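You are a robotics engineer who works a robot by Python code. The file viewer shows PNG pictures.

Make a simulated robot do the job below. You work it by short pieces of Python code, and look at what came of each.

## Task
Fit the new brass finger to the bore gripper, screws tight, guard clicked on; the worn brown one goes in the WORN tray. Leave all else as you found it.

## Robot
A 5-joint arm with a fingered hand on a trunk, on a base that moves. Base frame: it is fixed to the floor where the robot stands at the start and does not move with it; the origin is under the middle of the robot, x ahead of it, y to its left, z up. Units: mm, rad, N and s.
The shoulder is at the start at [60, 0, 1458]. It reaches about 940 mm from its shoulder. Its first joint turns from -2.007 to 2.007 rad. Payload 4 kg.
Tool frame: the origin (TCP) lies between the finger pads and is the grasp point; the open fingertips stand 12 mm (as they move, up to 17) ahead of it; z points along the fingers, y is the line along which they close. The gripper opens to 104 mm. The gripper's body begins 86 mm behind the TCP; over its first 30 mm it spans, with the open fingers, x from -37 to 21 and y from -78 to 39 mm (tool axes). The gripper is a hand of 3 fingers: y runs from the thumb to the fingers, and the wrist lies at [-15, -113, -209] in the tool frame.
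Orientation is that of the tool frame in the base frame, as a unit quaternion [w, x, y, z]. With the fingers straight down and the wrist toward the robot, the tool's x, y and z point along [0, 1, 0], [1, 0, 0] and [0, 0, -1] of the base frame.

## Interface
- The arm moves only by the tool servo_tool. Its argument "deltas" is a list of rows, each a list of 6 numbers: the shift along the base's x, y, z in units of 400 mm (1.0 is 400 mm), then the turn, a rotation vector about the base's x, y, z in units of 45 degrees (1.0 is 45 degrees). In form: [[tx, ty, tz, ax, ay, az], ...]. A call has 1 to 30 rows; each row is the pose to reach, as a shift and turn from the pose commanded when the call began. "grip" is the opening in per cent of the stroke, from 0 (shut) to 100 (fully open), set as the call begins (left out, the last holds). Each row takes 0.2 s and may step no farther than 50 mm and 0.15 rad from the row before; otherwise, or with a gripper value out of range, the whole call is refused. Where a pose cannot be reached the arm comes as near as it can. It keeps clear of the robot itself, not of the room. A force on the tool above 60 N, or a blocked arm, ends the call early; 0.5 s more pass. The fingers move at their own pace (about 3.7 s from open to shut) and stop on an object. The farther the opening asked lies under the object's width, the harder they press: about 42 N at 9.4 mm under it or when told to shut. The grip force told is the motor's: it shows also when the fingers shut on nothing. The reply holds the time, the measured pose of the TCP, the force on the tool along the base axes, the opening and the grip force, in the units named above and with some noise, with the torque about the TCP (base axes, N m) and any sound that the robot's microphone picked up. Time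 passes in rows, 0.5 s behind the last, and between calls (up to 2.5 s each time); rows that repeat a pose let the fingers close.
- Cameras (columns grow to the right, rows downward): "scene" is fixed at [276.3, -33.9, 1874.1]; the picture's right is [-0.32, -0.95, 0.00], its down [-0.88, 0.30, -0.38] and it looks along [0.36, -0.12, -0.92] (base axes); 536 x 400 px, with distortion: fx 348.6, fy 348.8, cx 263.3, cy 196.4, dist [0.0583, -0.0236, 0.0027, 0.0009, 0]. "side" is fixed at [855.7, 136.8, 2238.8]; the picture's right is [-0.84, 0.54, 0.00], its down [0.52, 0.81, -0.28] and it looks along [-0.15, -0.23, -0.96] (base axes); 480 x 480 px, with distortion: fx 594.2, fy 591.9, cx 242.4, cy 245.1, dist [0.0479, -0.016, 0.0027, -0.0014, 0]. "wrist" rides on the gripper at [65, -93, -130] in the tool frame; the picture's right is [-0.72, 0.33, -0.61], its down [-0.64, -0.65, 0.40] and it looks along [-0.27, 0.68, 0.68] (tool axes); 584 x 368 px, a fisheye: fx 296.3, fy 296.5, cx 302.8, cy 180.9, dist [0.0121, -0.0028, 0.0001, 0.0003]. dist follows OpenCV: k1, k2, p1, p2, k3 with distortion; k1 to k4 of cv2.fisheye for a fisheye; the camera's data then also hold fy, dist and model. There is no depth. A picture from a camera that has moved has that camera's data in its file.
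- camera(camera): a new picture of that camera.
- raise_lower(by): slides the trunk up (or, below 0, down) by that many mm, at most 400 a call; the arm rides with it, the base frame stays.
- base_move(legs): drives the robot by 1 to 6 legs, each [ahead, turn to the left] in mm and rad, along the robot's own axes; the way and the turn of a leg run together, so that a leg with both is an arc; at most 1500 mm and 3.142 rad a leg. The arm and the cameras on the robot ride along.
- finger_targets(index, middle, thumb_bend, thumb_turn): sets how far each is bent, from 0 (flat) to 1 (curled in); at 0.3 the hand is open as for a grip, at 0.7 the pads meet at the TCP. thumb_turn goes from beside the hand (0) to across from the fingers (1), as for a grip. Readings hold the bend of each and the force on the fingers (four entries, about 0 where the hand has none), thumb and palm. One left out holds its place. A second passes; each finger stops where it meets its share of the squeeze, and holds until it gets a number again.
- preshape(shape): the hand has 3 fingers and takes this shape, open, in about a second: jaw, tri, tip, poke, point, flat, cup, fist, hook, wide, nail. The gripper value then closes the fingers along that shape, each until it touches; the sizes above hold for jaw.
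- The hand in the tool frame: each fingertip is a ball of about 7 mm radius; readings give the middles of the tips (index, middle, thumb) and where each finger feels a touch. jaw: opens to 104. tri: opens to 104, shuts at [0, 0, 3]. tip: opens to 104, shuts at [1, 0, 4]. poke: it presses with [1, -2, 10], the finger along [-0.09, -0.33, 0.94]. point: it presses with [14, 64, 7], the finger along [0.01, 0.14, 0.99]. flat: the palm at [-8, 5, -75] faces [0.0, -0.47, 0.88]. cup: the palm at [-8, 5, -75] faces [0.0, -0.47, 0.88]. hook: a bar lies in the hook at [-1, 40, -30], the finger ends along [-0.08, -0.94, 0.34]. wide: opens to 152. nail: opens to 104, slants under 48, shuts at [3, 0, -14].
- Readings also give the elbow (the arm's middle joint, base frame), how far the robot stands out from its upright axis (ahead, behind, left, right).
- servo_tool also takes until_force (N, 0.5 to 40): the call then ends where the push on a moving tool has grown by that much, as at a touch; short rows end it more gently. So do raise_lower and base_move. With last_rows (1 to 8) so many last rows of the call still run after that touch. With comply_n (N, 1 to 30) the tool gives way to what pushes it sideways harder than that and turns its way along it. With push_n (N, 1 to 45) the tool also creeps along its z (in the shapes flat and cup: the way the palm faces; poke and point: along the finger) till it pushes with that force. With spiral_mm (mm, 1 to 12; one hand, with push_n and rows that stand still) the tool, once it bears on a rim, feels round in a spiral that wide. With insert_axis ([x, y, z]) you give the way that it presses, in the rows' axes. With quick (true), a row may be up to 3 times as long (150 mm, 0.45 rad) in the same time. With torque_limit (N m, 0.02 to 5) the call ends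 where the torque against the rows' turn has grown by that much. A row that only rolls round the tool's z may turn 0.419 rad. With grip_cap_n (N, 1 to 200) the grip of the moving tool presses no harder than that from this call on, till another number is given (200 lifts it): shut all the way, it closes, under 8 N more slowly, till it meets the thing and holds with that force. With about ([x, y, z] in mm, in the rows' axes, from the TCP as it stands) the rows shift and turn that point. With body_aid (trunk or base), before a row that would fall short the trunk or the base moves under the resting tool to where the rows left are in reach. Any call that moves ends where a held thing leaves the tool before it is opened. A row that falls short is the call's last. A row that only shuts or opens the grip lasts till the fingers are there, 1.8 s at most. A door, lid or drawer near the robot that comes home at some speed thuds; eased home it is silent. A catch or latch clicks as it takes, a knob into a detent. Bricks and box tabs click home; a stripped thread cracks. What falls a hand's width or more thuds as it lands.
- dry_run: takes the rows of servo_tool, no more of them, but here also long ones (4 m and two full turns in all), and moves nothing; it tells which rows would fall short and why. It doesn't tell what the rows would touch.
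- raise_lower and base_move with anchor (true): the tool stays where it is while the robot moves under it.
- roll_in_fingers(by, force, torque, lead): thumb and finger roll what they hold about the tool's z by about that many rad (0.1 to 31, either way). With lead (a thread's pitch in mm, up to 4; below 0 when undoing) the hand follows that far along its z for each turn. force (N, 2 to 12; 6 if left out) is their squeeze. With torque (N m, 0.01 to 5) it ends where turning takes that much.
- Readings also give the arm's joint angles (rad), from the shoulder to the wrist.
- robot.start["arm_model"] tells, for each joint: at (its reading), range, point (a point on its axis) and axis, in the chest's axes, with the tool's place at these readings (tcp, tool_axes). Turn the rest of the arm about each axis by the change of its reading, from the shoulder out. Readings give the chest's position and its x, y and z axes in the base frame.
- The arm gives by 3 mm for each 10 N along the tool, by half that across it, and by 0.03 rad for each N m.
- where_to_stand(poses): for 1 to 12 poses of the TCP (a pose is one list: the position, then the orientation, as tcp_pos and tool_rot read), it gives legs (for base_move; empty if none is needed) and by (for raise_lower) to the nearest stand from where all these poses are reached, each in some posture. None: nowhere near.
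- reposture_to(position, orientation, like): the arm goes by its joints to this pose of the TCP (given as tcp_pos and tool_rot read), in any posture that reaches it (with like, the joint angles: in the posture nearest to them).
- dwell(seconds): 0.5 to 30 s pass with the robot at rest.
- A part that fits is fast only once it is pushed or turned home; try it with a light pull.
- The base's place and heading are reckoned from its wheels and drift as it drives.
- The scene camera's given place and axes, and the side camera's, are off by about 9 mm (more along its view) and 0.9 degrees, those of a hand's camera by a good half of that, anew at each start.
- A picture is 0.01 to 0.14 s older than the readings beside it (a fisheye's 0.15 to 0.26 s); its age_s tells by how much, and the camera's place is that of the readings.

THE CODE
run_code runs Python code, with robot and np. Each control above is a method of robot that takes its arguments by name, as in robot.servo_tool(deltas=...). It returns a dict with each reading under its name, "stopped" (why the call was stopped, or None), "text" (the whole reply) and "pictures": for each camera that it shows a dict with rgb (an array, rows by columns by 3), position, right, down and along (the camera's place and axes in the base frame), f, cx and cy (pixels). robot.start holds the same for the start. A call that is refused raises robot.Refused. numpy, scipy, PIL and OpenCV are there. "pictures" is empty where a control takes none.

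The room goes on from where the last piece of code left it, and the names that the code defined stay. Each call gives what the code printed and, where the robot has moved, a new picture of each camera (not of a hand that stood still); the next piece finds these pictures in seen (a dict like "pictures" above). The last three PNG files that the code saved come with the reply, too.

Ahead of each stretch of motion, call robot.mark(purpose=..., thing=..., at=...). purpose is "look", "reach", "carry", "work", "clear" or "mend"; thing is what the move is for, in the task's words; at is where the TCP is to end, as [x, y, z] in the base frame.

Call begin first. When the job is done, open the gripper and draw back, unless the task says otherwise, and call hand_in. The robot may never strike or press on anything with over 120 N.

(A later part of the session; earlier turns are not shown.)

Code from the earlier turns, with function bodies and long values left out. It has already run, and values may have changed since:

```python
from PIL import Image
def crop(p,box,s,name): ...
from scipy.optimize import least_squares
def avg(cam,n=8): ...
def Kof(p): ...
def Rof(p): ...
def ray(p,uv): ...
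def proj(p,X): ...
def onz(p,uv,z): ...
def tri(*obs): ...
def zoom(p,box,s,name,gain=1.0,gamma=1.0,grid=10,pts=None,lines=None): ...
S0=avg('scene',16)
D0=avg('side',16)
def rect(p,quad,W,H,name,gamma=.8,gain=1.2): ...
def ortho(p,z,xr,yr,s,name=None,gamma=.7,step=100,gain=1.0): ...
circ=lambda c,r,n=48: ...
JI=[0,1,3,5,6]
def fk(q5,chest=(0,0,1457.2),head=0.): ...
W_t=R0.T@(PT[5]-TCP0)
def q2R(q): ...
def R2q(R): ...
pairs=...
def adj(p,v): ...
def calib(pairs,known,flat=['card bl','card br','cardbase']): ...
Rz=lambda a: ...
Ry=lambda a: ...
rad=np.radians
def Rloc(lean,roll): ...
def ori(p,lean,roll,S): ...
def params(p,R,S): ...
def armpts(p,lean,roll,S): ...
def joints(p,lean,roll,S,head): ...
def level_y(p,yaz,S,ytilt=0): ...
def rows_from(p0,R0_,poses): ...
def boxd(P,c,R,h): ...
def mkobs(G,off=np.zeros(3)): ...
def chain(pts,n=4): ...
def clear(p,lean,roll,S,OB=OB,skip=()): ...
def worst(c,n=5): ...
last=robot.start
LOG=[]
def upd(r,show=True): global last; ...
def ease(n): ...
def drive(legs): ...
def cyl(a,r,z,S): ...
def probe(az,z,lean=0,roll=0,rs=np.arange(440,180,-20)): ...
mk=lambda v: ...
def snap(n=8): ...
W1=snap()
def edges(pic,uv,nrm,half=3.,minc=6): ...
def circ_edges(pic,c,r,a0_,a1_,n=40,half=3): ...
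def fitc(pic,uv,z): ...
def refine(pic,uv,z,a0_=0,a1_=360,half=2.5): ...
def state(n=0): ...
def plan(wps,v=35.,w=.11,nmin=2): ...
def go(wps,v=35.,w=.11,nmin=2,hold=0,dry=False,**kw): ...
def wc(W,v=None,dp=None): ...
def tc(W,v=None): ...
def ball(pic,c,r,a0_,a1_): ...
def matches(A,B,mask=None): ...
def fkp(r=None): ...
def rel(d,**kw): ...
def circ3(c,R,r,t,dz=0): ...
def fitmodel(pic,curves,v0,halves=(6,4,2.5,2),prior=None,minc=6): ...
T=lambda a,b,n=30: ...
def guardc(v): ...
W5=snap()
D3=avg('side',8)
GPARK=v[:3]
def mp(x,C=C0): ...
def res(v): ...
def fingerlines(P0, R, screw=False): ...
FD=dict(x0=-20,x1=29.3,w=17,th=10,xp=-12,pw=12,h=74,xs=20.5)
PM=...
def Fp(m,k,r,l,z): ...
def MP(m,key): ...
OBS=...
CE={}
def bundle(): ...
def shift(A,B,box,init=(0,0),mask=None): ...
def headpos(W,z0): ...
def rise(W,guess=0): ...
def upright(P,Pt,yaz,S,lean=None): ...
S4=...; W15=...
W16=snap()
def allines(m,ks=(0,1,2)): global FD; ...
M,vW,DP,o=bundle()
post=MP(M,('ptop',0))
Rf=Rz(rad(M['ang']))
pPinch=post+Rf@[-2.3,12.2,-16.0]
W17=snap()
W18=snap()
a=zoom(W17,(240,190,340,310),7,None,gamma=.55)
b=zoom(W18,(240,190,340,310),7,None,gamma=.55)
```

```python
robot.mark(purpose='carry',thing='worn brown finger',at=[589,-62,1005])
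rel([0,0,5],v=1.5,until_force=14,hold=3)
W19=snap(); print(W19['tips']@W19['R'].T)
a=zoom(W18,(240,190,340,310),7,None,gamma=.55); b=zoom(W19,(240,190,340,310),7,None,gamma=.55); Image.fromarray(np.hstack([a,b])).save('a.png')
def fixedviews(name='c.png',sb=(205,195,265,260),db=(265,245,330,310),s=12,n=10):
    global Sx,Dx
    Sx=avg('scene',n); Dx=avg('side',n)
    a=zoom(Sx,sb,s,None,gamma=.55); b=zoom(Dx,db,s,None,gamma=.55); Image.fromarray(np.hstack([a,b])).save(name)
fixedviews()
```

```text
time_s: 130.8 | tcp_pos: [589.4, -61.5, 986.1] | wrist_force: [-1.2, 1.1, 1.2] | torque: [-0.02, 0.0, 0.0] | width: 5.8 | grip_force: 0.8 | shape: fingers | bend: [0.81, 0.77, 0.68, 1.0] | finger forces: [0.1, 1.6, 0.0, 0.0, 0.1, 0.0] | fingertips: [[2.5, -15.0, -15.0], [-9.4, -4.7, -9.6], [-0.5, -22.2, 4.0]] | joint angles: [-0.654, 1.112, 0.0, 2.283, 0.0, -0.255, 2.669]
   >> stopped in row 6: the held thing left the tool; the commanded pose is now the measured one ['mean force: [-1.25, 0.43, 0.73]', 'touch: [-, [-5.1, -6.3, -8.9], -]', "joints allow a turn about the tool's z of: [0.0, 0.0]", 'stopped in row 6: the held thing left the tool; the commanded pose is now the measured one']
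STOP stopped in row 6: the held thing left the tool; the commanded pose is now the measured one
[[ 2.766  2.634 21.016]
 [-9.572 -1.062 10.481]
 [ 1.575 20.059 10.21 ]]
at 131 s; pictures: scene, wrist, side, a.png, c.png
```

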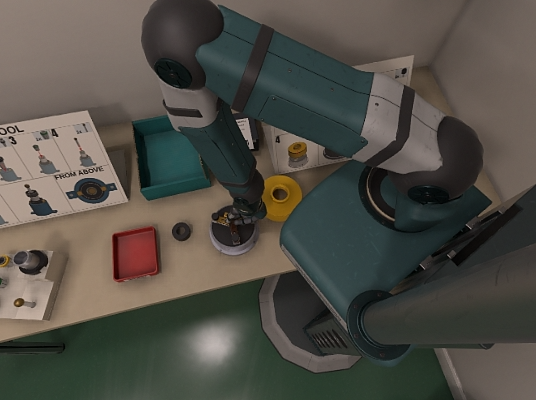

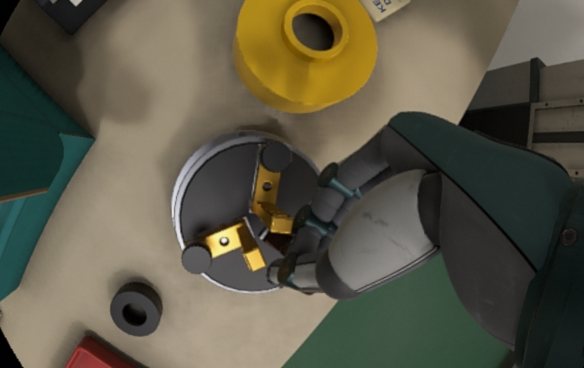

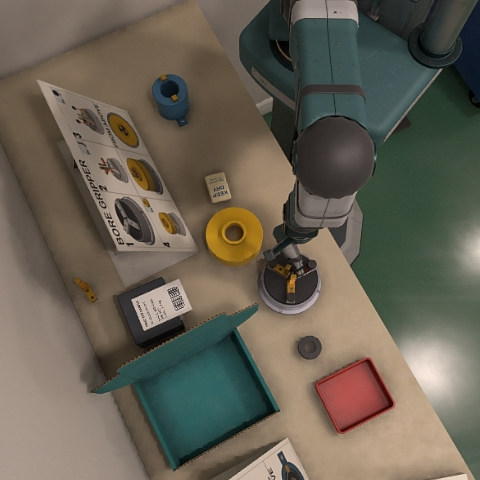

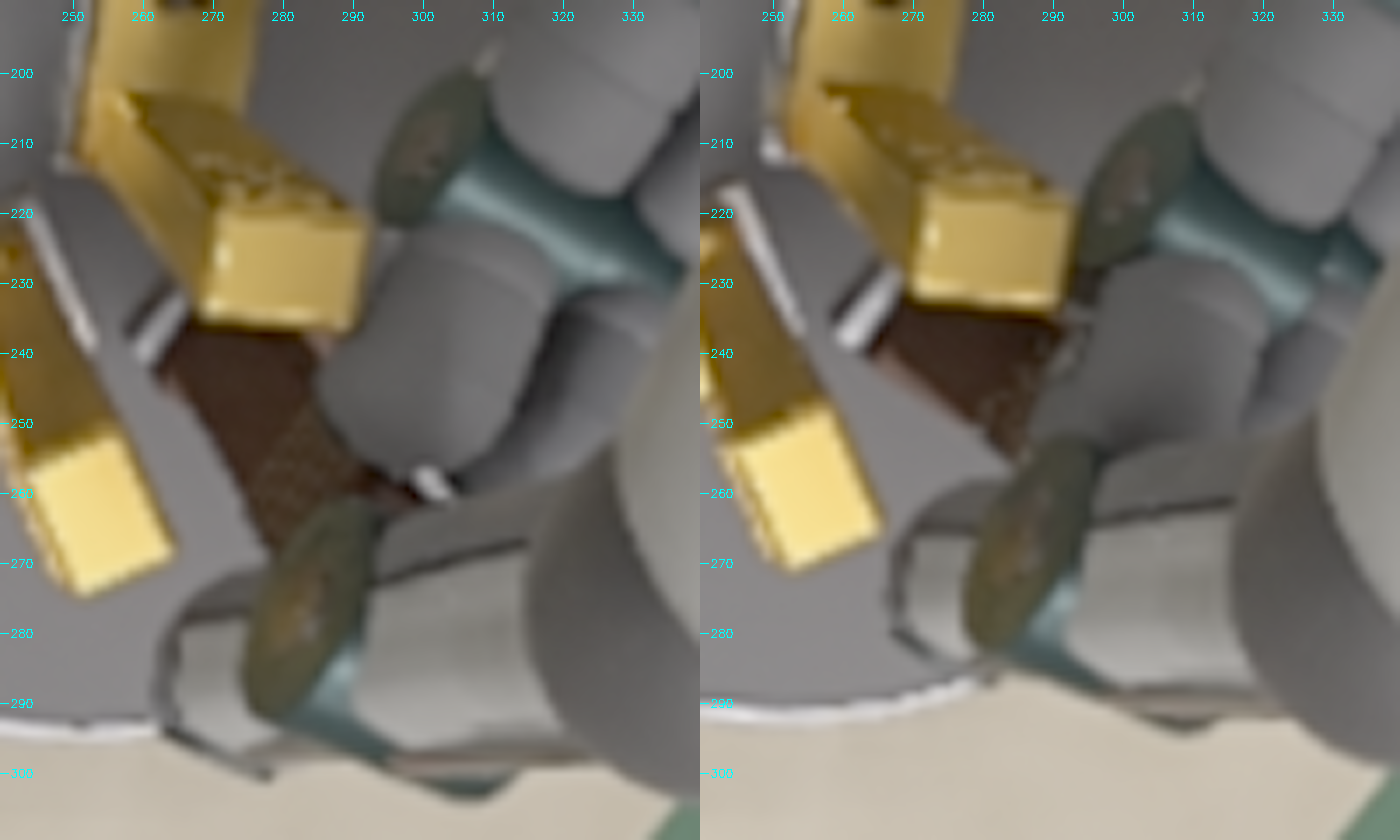

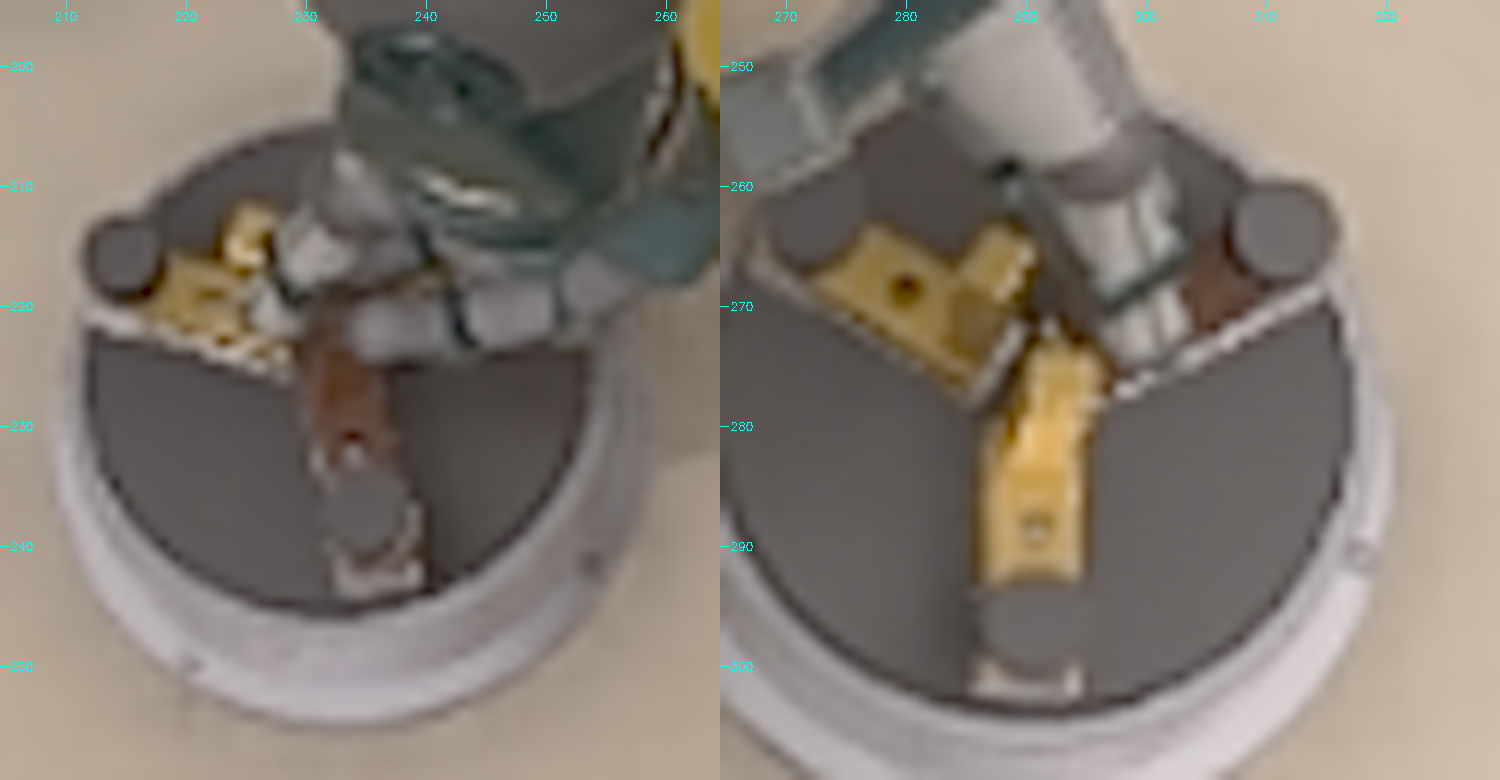

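```python
robot.mark(purpose='mend',thing='worn brown finger',at=[590,-63,981])
upd(robot.finger_targets(thumb_bend=.47))
rel([0,-3,0],v=3)
upd(robot.finger_targets(index=.775,middle=.775))
rel([.8,1.7,-4.5],v=3,grip_cap_n=14)
W20=snap(); print(W20['tips']@W20['R'].T)
upd(robot.finger_targets(thumb_bend=.6))
W21=snap(); print(W21['tips']@W21['R'].T)
a=zoom(W20,(240,190,340,310),7,None,gamma=.55,lines=[proj(wc(W20),L) for L in allines(M,(0,))]); b=zoom(W21,(240,190,340,310),7,None,gamma=.55); Image.fromarray(np.hstack([a,b])).save('a.png')
```

```text
time_s: 131.8 | tcp_pos: [589.7, -61.7, 985.9] | wrist_force: [-0.2, -0.3, 0.8] | torque: [-0.02, 0.01, 0.02] | width: 14.5 | grip_force: 0.0 | shape: fingers | bend: [0.82, 0.77, 0.57, 1.0] | finger forces: [0.1, 0.2, 0.0, 0.0, 0.1, 0.1] | fingertips: [[3.0, -17.9, -16.6], [-9.4, -4.7, -9.6], [-2.8, -39.2, 3.2]] | joint angles: [-0.653, 1.112, 0.0, 2.283, 0.0, -0.255, 2.669]
   >> None ['mean force: [-0.48, 0.4, -0.05]']
time_s: 132.7 | tcp_pos: [589.8, -64.1, 986.9] | wrist_force: [-0.5, 0.2, 0.2] | torque: [0.0, -0.02, -0.02] | width: 14.5 | grip_force: 0.0 | shape: fingers | bend: [0.82, 0.77, 0.57, 1.0] | finger forces: [0.1, 0.0, 0.0, 0.0, 0.0, 0.0] | fingertips: [[3.0, -17.9, -16.6], [-9.4, -4.7, -9.6], [-2.8, -39.2, 3.2]] | joint angles: [-0.651, 1.112, 0.0, 2.288, 0.0, -0.26, 2.676]
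   >> None ["joints allow a turn about the tool's z of: [0.0, 0.0]"]
time_s: 134.0 | tcp_pos: [589.8, -64.4, 987.2] | wrist_force: [-0.4, -0.5, 0.0] | torque: [-0.03, 0.01, 0.02] | width: 19.7 | grip_force: 0.2 | shape: fingers | bend: [0.77, 0.77, 0.53, 1.0] | finger forces: [0.5, 0.0, 0.0, 0.0, 0.0, 0.0] | fingertips: [[4.3, -7.4, -7.2], [-9.4, -4.7, -9.6], [-2.7, -39.0, 3.3]] | joint angles: [-0.651, 1.11, 0.0, 2.29, 0.0, -0.26, 2.674]
   >> None ['mean force: [-0.32, -0.27, 0.64]', 'touch: [[10.8, -8.1, -5.4], -, -]']
time_s: 134.9 | tcp_pos: [590.3, -64.2, 981.7] | wrist_force: [-2.1, -0.6, 0.0] | torque: [0.0, -0.05, 0.02] | width: 18.9 | grip_force: 1.1 | shape: fingers | bend: [0.77, 0.77, 0.54, 1.0] | finger forces: [2.2, 0.0, 0.0, 0.0, 0.0, 0.1] | fingertips: [[4.9, -8.2, -8.2], [-9.4, -4.7, -9.6], [-2.7, -39.0, 3.3]] | joint angles: [-0.649, 1.126, 0.0, 2.278, 0.0, -0.264, 2.672]
   >> None ['touch: [[9.6, -9.3, -6.9], -, -]', "joints allow a turn about the tool's z of: [0.0, 0.0]"]
[[ 5.033  1.034 11.493]
 [-9.579 -1.007 10.48 ]
 [ 0.932 33.172 20.927]]
time_s: 136.1 | tcp_pos: [590.1, -63.2, 983.5] | wrist_force: [-2.2, -0.8, 3.2] | torque: [-0.01, -0.06, 0.04] | width: 10.1 | grip_force: 11.5 | shape: fingers | bend: [0.78, 0.77, 0.69, 1.0] | finger forces: [5.7, 8.7, 0.0, 0.0, 8.2, 0.1] | fingertips: [[5.8, -9.4, -8.5], [-10.6, -6.2, -9.3], [-1.2, -30.4, 5.7]] | joint angles: [-0.648, 1.124, 0.0, 2.279, 0.0, -0.264, 2.67]
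   >> None ['mean force: [-2.4, -1.06, 2.12]', 'touch: [[4.3, -11.0, -4.1], [-5.9, -11.5, -3.0], [-1.2, -24.6, -0.3]]']
[[  6.01    1.682  12.462]
 [-10.622   0.472  11.146]
 [  1.833  27.609  13.873]]
at 136 s; pictures: scene, wrist, side, a.png
```

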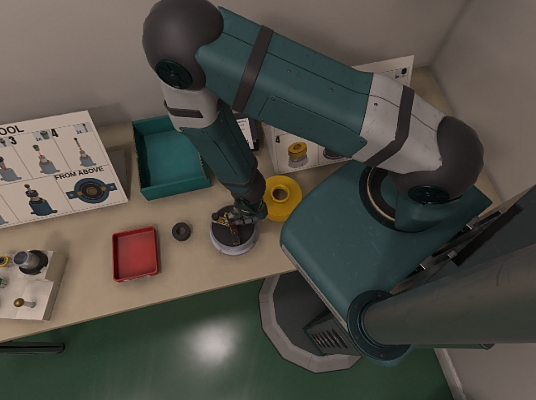

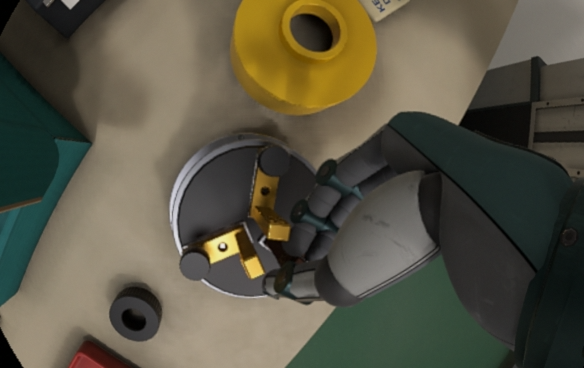

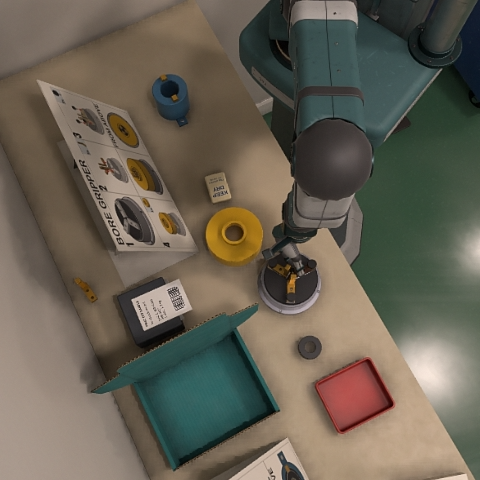

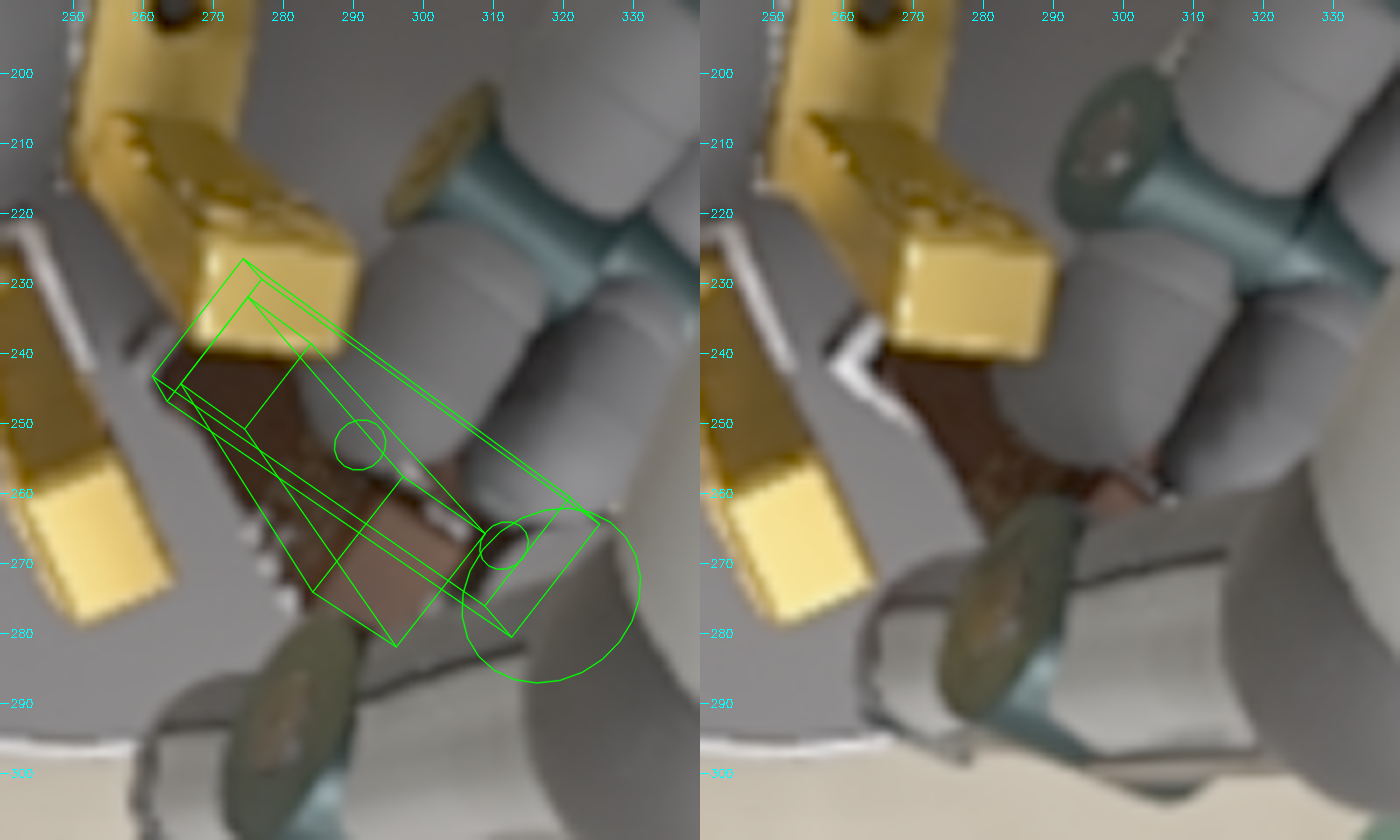

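```python
robot.mark(purpose='carry',thing='worn brown finger',at=[589,-62,1005])
rel([-.5,0,5],v=1.5,until_force=14,hold=3)
W22=snap(); print(W22['tips']@W22['R'].T)
a=zoom(W21,(240,190,340,310),7,None,gamma=.55); b=zoom(W22,(240,190,340,310),7,None,gamma=.55); Image.fromarray(np.hstack([a,b])).save('a.png')
fixedviews()
```

```text
time_s: 137.7 | tcp_pos: [589.9, -64.1, 986.1] | wrist_force: [0.4, -1.8, 0.8] | torque: [-0.02, 0.02, 0.08] | width: 8.9 | grip_force: 12.4 | shape: fingers | bend: [0.77, 0.76, 0.58, 1.0] | finger forces: [2.5, 12.5, 0.0, 0.0, 10.3, 0.0] | fingertips: [[5.0, -6.4, -7.5], [-10.1, -4.2, -6.9], [2.0, -26.7, 4.7]] | joint angles: [-0.651, 1.11, 0.0, 2.286, 0.0, -0.255, 2.67]
   >> None ['mean force: [-0.65, -1.13, -0.71]', 'touch: [[2.6, -8.9, -2.3], [-6.2, -9.6, -0.9], [0.1, -22.6, 1.8]]', "joints allow a turn about the tool's z of: [0.0, 0.0]"]
[[  5.055   0.057   9.831]
 [-10.111   0.281   8.059]
 [  4.591  23.796  12.315]]
at 138 s; pictures: scene, wrist, side, a.png, c.png
```

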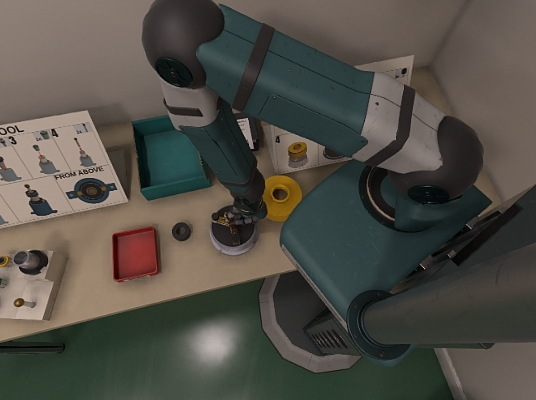

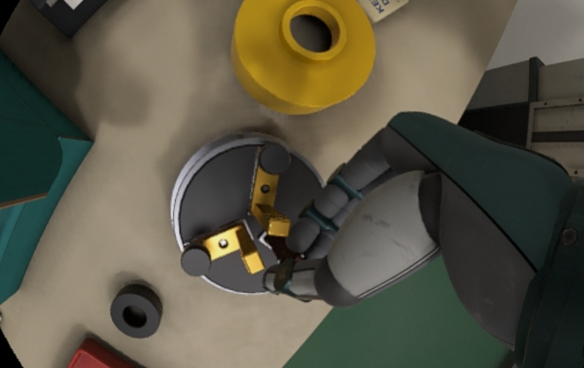

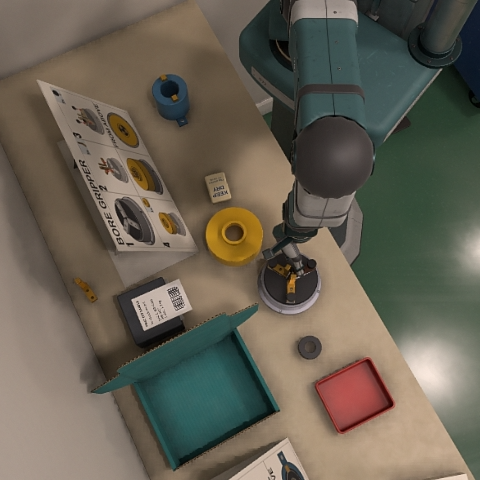

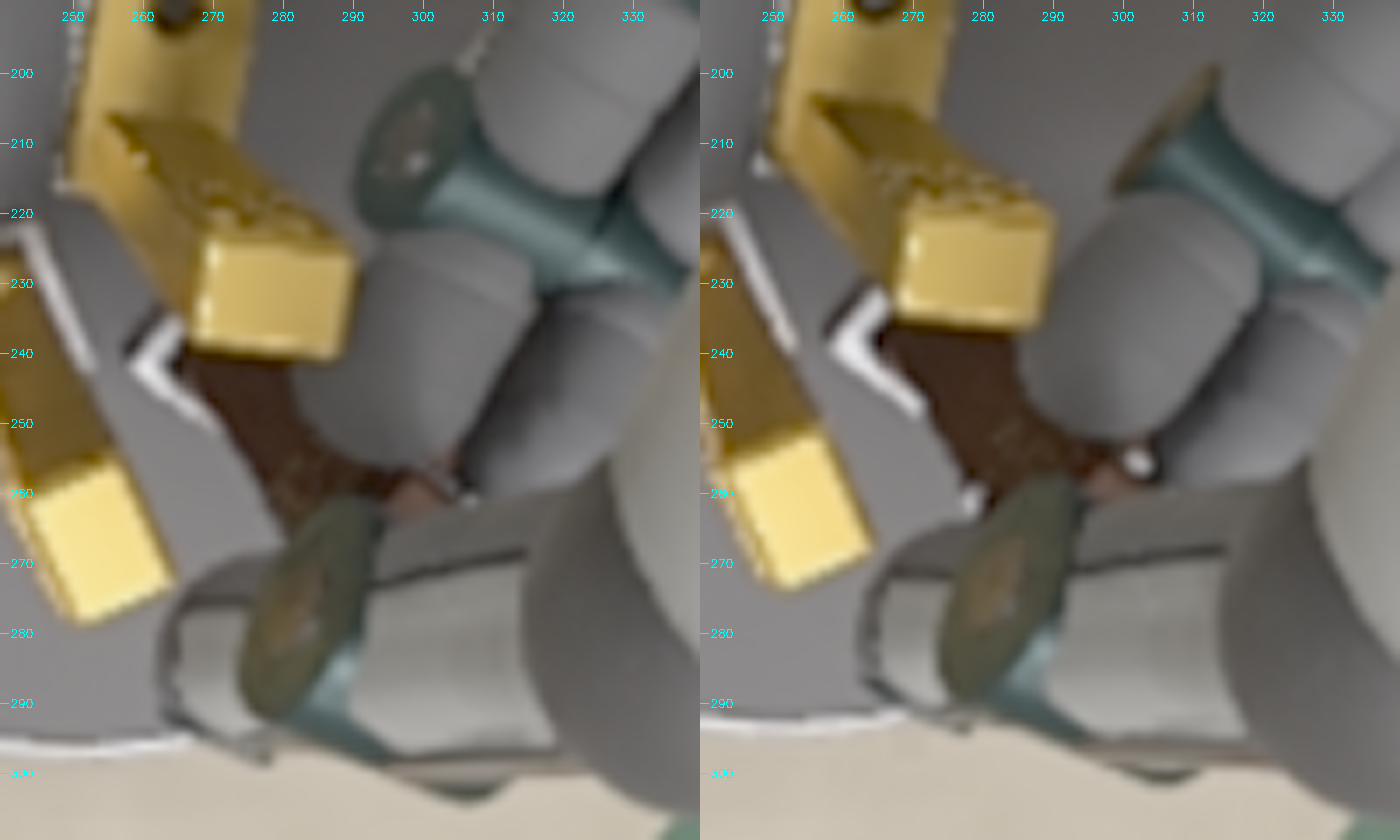

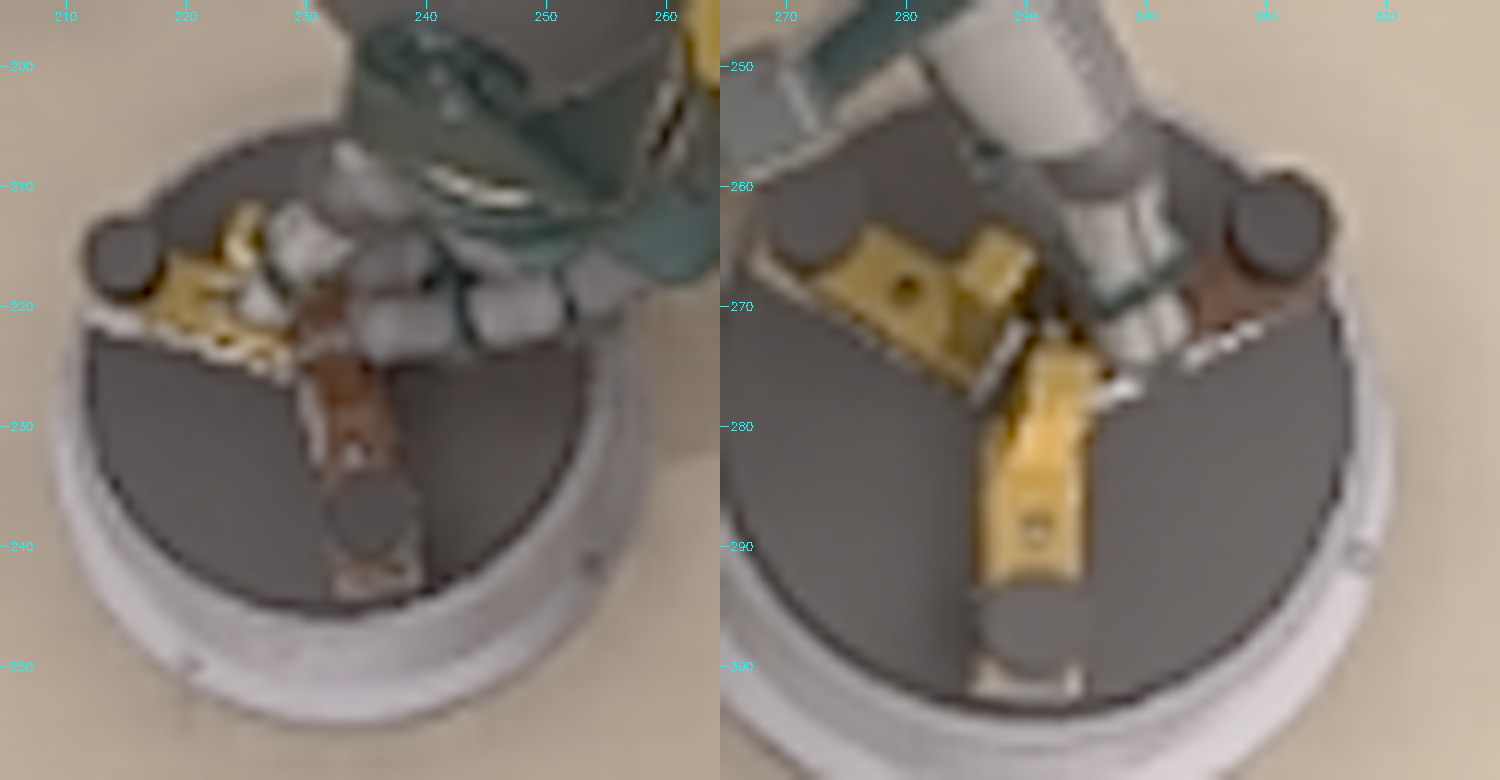

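```python
rel([0,0,6],v=1.5,until_force=8,hold=3)
W23=snap(); print(W23['tips']@W23['R'].T)
a=zoom(W22,(240,190,340,310),7,None,gamma=.55); b=zoom(W23,(240,190,340,310),7,None,gamma=.55); Image.fromarray(np.hstack([a,b])).save('a.png')
fixedviews()
```

```text
time_s: 139.2 | tcp_pos: [590.8, -62.2, 994.0] | wrist_force: [0.2, 1.3, -0.3] | torque: [-0.02, 0.03, -0.05] | width: 10.7 | grip_force: 0.2 | shape: fingers | bend: [0.77, 0.77, 0.58, 1.0] | finger forces: [0.0, 0.0, 0.0, 0.0, 0.0, 0.1] | fingertips: [[4.4, -4.7, -8.5], [-9.6, -9.5, -9.2], [-1.3, -26.9, 3.7]] | joint angles: [-0.651, 1.086, 0.0, 2.299, 0.0, -0.246, 2.672]
   >> stopped in row 6: the held thing left the tool; the commanded pose is now the measured one ["joints allow a turn about the tool's z of: [0.0, 0.0]", 'stopped in row 6: the held thing left the tool; the commanded pose is now the measured one']
STOP stopped in row 6: the held thing left the tool; the commanded pose is now the measured one
[[ 4.229 -1.829  9.616]
 [-9.323  3.066 13.067]
 [ 1.254 23.709 13.24 ]]
at 139 s; pictures: scene, wrist, side, a.png, c.png
```

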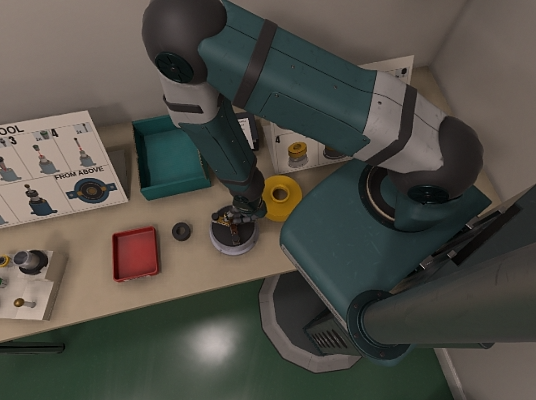

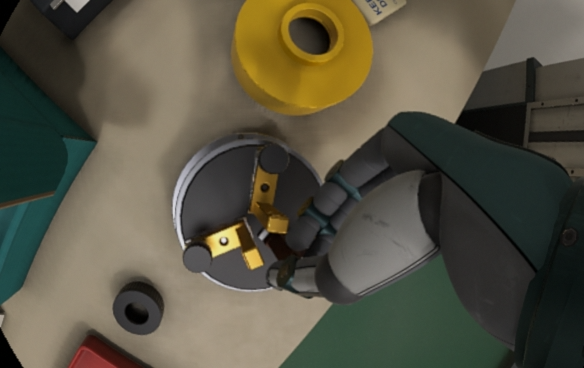

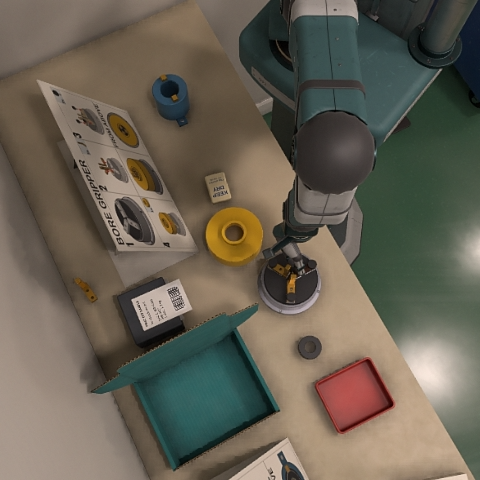

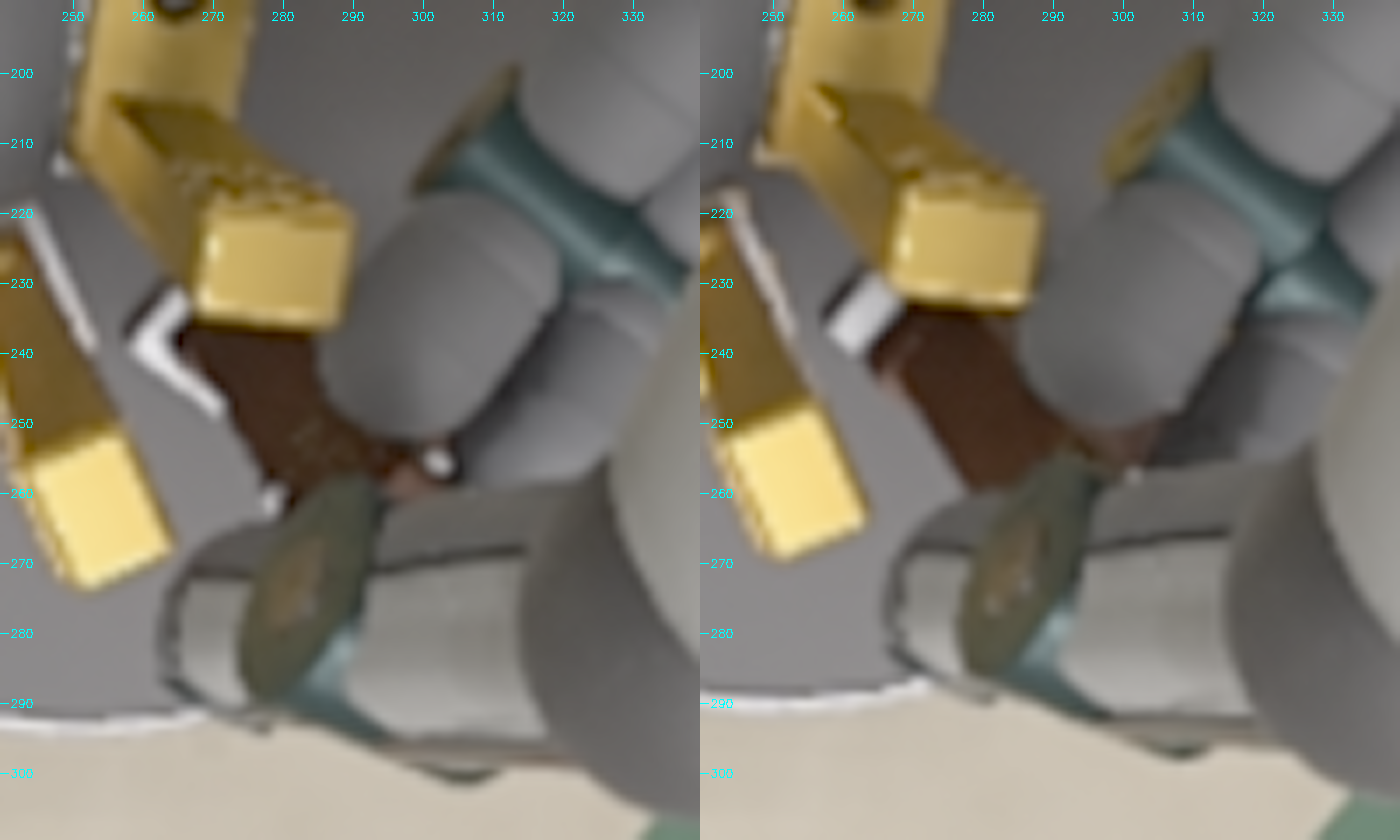

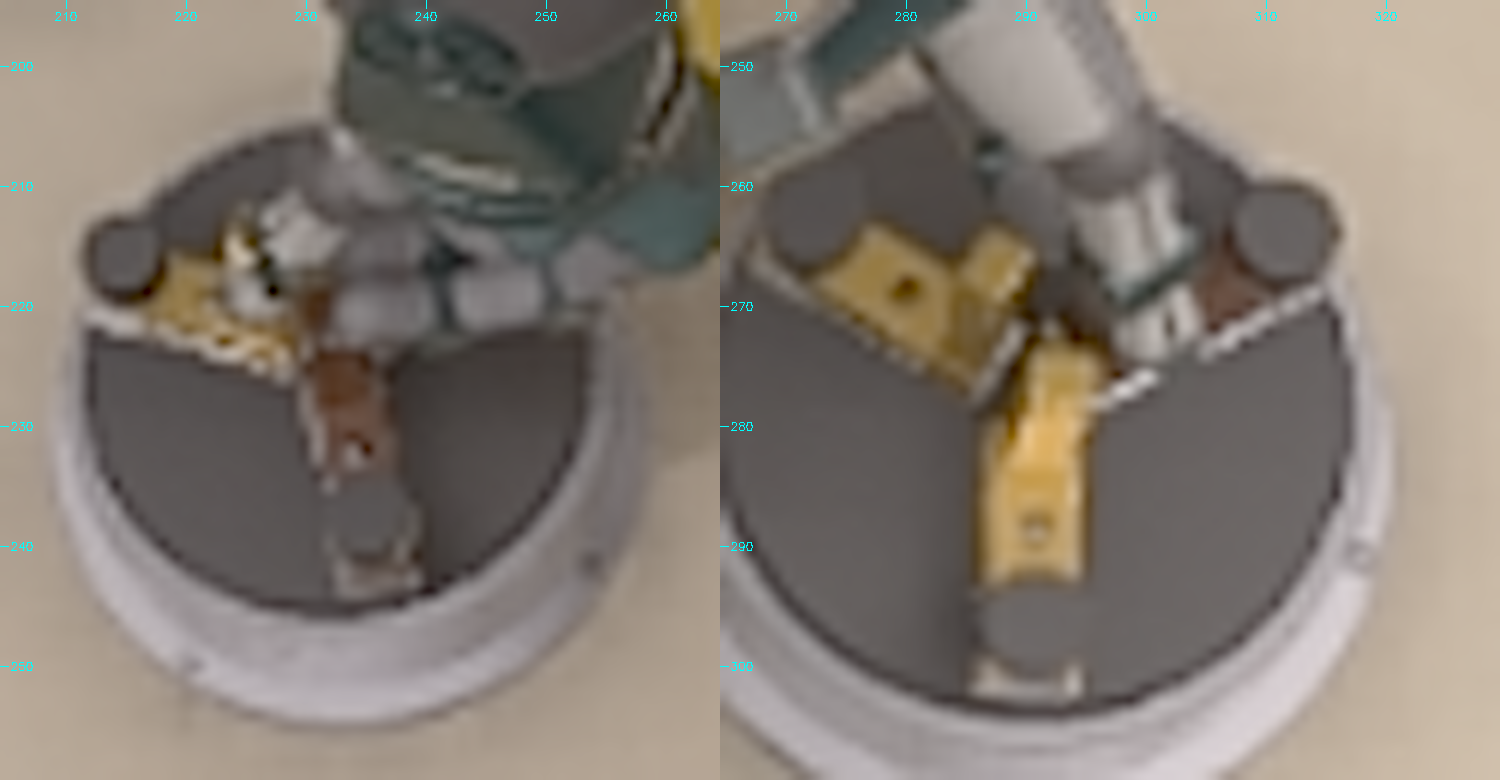

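```python
def onx(pic,uv,x):
    d=ray(pic,uv); o=pic['position']; return o+d*(x-o[0])/d[0]
print('jaw84 DIP,PIP',onx(tc(W1),(320,162),13),onx(tc(W1),(342.5,146),15),'MCP edge',onx(tc(W1),(388,124),20),'thumb IP',onx(tc(W1),(271.5,305),8))
print('jaw40 DIP,PIP',onx(tc(W1),(310.5,177),13),onx(tc(W1),(338.5,150.5),15),'thumb IP',onx(tc(W1),(279,292),8))
print('.785 DIP,PIP',onx(tc(W1),(301,210),13),onx(tc(W1),(330,170),15)); print('tip16 DIP',onx(tc(W1),(308.5,199.5),7.5),'thumb IP',onx(tc(W1),(288,262),8))
# fixed cameras into the robot's present frame
kn=[('scene',np.r_[M['cx'],M['cy'],M['zg']+14],(231,218)),('side',np.r_[M['cx'],M['cy'],M['zg']+14],(292.3,271.6)),
    ('scene',GPARK+[0,0,14],(279.7,193.2)),('side',GPARK+[0,0,14],(233.5,231.5)),
    ('scene',MP(M,('head',1)),(245,208.8)),('scene',MP(M,('head',2)),(214.6,215.6)),('side',MP(M,('head',1)),(272.5,262.3)),('side',MP(M,('head',2)),(290.6,296.5)),
    ('scene',MP(M,('bolt',0)),(220.7,249.8)),('scene',MP(M,('bolt',1)),(253.8,241.5)),('side',MP(M,('bolt',0)),(318,290.8)),('side',MP(M,('bolt',3)),(280,310.3)),
    ('scene',wc(W1,dp=DP[1])['position'],(264,234.5))]
zoom(W5,(180,0,420,160),6,'a.png',gamma=.7,grid=20); zoom(W1,(370,255,480,368),9,'b.png',gamma=.7); zoom(W5,(470,60,584,180),8,'c.png',gamma=.7)
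```

```text
jaw84 DIP,PIP [ 13.     50.961 -10.811] [ 15.     46.325 -35.652] MCP edge [ 20.     22.603 -78.103] thumb IP [  8.    -50.702 -17.813]
jaw40 DIP,PIP [13.    37.967 -7.172] [ 15.     43.801 -33.038] thumb IP [  8.    -44.042 -19.42 ]
.785 DIP,PIP [ 13.      5.177 -14.936] [ 15.     25.794 -32.423]
tip16 DIP [ 7.5   22.697 -6.451] thumb IP [  8.    -26.3   -15.586]
at 139 s; pictures: a.png, b.png, c.png
```

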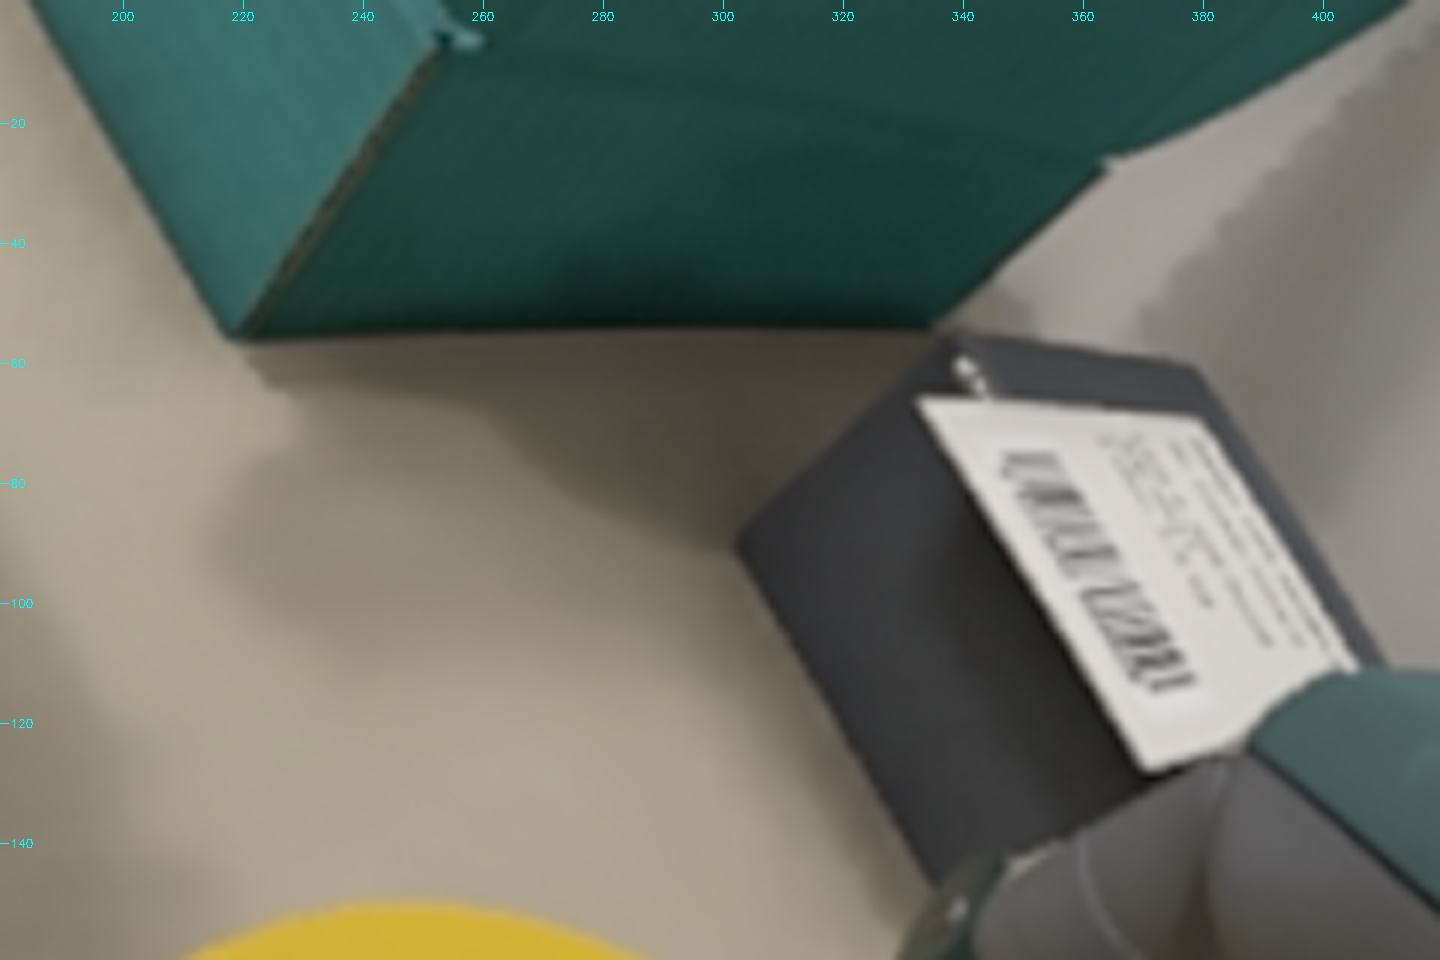

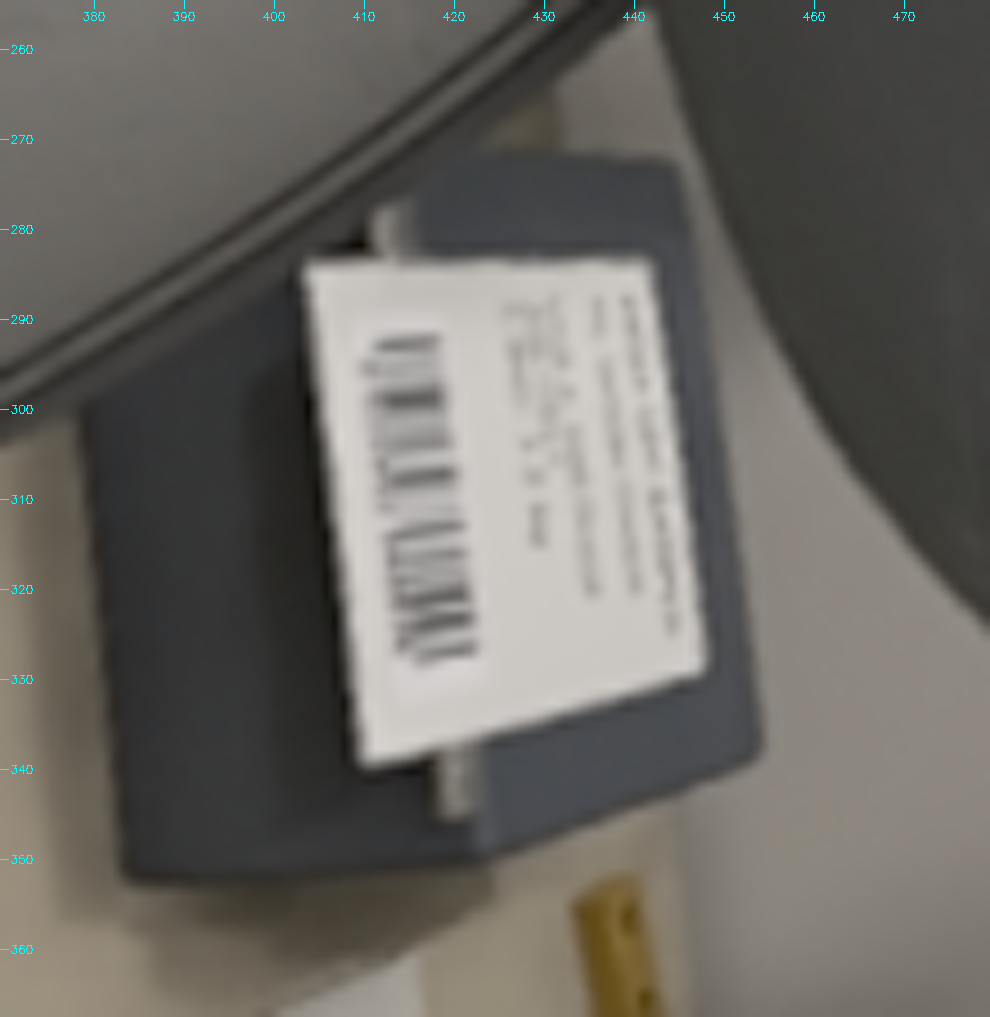

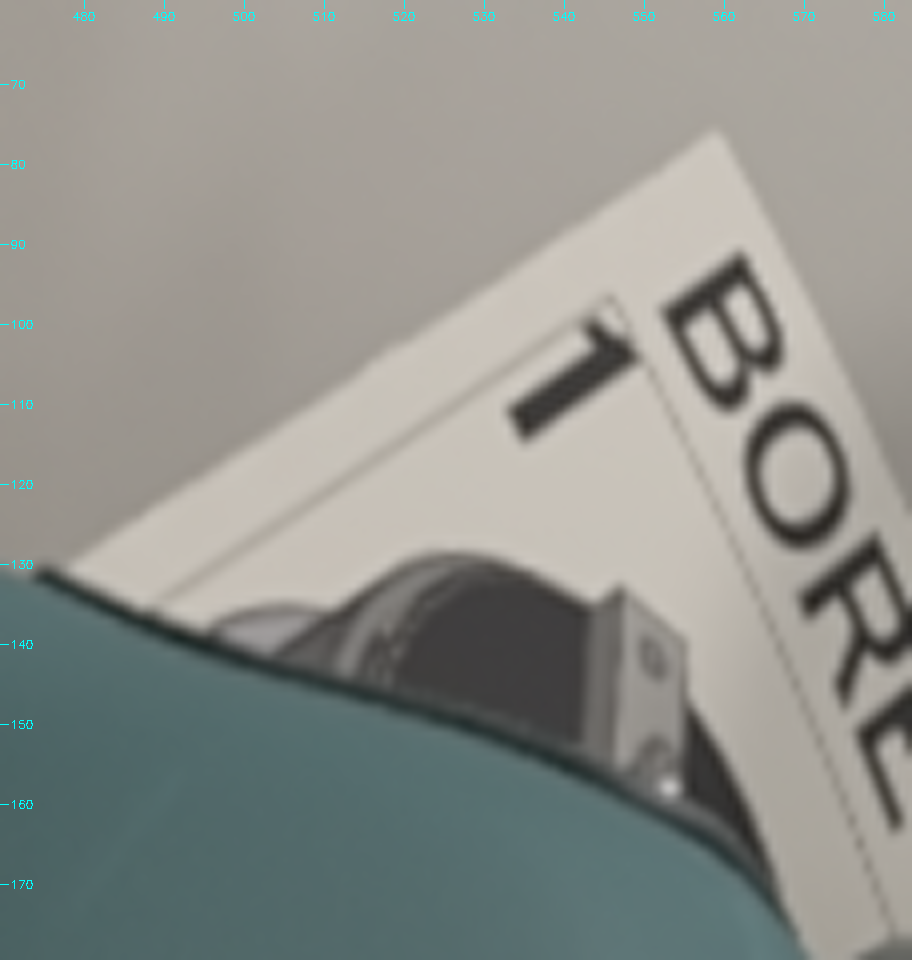

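```python
c1=wc(W1,dp=DP[1]); c5=wc(W5,dp=DP[5]); ZT=864.
wob={'label1':[(c1,(442,283.2)),(c5,(379.5,69.3))],'label2':[(c1,(448,329))],'label3':[(c1,(409.8,340.3)),(c5,(370.5,128.3))],'label4':[(c1,(403.2,283.3)),(c5,(332,65.5))],
     'card tl':[(c5,(559.3,75.3))],'hole':[(c1,(439.5,356.5))],'hole2':[(c1,(441.3,365.5))],'prn':[(c1,(454.5,338))],'boxfoot':[(c5,(218,56.5))]}
pairs.update({'hole2':((266.5,104.2),(87,290)),'prn':((252.5,110.7),(116.5,296.3))}); pairs.pop('lidtop near',None); pairs.pop('collar',None); pairs.pop('gtop',None)
names=list(pairs); X0=np.array([tri((S0,pairs[n][0]),(D0,pairs[n][1]))[0] for n in names])+[0,0,20]
us=np.array([pairs[n][0] for n in names]); ud=np.array([pairs[n][1] for n in names])
def res(v):
    s=adj(S0,v[:6]); d=adj(D0,v[6:12]); X=v[12:].reshape(-1,3); G=dict(zip(names,X))
    r=[(proj(s,X)-us).ravel()/.5,(proj(d,X)-ud).ravel()/.5,v[:3]/.02,v[3:6]/12,v[6:9]/.02,v[9:12]/12]
    for c,Y,u in kn: r.append((proj(s if c=='scene' else d,Y)-u)/.5)
    for n in wob:
        if n in G:
            for c,u in wob[n]: r.append((proj(c,G[n])-u)/1.)
    r.append([(G['card bl'][2]-G['card br'][2])/.5,(G['card tl'][2]-G['card tr'][2])/.5,(G['card bl'][2]-ZT-2)/2,(G['cardbase'][2]-ZT-2)/2,(G['hole'][2]-ZT-9.5),(G['hole2'][2]-ZT-9.5),(G['box'][2]-G['box2'][2])/2])
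    return np.concatenate(r)
o=least_squares(res,np.r_[np.zeros(12),X0.ravel()],loss='soft_l1',x_scale='jac')
S1=adj(S0,o.x[:6]); D1=adj(D0,o.x[6:12]); G=dict(zip(names,o.x[12:].reshape(-1,3))); print(o.x[:12],o.cost,len(o.fun)); print({k:v.round(0).tolist() for k,v in G.items()})
wl=onz(D1,[(60,273),(64,283),(71,300),(78.5,316),(107,380)],ZT); print('wall',wl, onz(c1,[(447,350),(448,365),(432,269)],ZT), onz(S1,[(210,106.5),(240,100.7),(260,97)],ZT))
pn=onz(D1,(77.3,280),ZT+67.4); print('new post',pn,onz(D1,[(92,297),(87,290)],ZT+9.5))
for ang in (90,95,100):
    Rn_=Rz(rad(ang)); print(ang,pn[:2]+(Rn_@[15.5,0,0])[:2],pn[:2]+(Rn_@[36.3,0,0])[:2])
a=zoom(S4,(140,40,300,240),5,None,gamma=.6,grid=20,pts=proj(S1,[W15['p']+W15['R']@W_t,fk(np.array(LOG[-14]['joint angles'])[JI],last['chest position'],.341)[2][2]])); Image.fromarray(a).save('a.png')
w15=W15['p']+W15['R']@W_t; print(np.dot(w15-S1['position'],S1['along'])/348.6)
zoom(D3,(140,110,310,260),6,'b.png',gamma=.6,grid=20,pts=proj(D1,[W5['p']+W5['R']@W_t,wc(W5)['position']])); print(np.dot(W5['p']+W5['R']@W_t-D1['position'],D1['along'])/594)
```

```text
[  0.002  -0.014   0.026  -7.406 -11.678  -0.474   0.004  -0.005   0.013
 -11.324   4.25   -0.488] 38.56910032673268 151
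{'card bl': [742.0, -228.0, 866.0], 'card br': [707.0, -647.0, 866.0], 'card tl': [895.0, -242.0, 1125.0], 'card tr': [859.0, -660.0, 1125.0], 'cardbase': [934.0, -242.0, 867.0], 'lid far': [1066.0, -39.0, 1101.0], 'lid near': [708.0, -26.0, 1035.0], 'lidtop far': [993.0, -34.0, 1189.0], 'label1': [940.0, -117.0, 938.0], 'label2': [931.0, -194.0, 938.0], 'label3': [818.0, -180.0, 934.0], 'label4': [827.0, -103.0, 935.0], 'hole': [1009.0, -261.0, 873.0], 'ring': [644.0, 100.0, 877.0], 'keepdry': [619.0, -344.0, 865.0], 'blue': [598.0, -603.0, 938.0], 'bluetab': [602.0, -547.0, 866.0], 'box': [769.0, -20.0, 936.0], 'box2': [1014.0, -34.0, 936.0], 'hole2': [1011.0, -282.0, 873.0], 'prn': [955.0, -216.0, 935.0]}
wall [[1046.854 -355.135  864.   ]
 [1049.868 -328.589  864.   ]
 [1054.506 -283.771  864.   ]
 [1056.992 -241.118  864.   ]
 [1069.06   -78.486  864.   ]] [[1060.335 -263.249  864.   ]
 [1054.496 -295.607  864.   ]
 [1063.242  -84.     864.   ]] [[1068.128  -91.864  864.   ]
 [1060.467 -199.735  864.   ]
 [1054.435 -272.335  864.   ]]
new post [1011.617 -296.117  931.4  ] [[1008.811 -261.593  873.5  ]
 [1010.939 -282.401  873.5  ]]
90 [1011.617 -280.617] [1011.617 -259.817]
95 [1010.266 -280.676] [1008.453 -259.955]
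100 [1008.926 -280.852] [1005.314 -260.368]
1.9754193080692672
2.002226239431014
at 139 s; pictures: a.png, b.png
```

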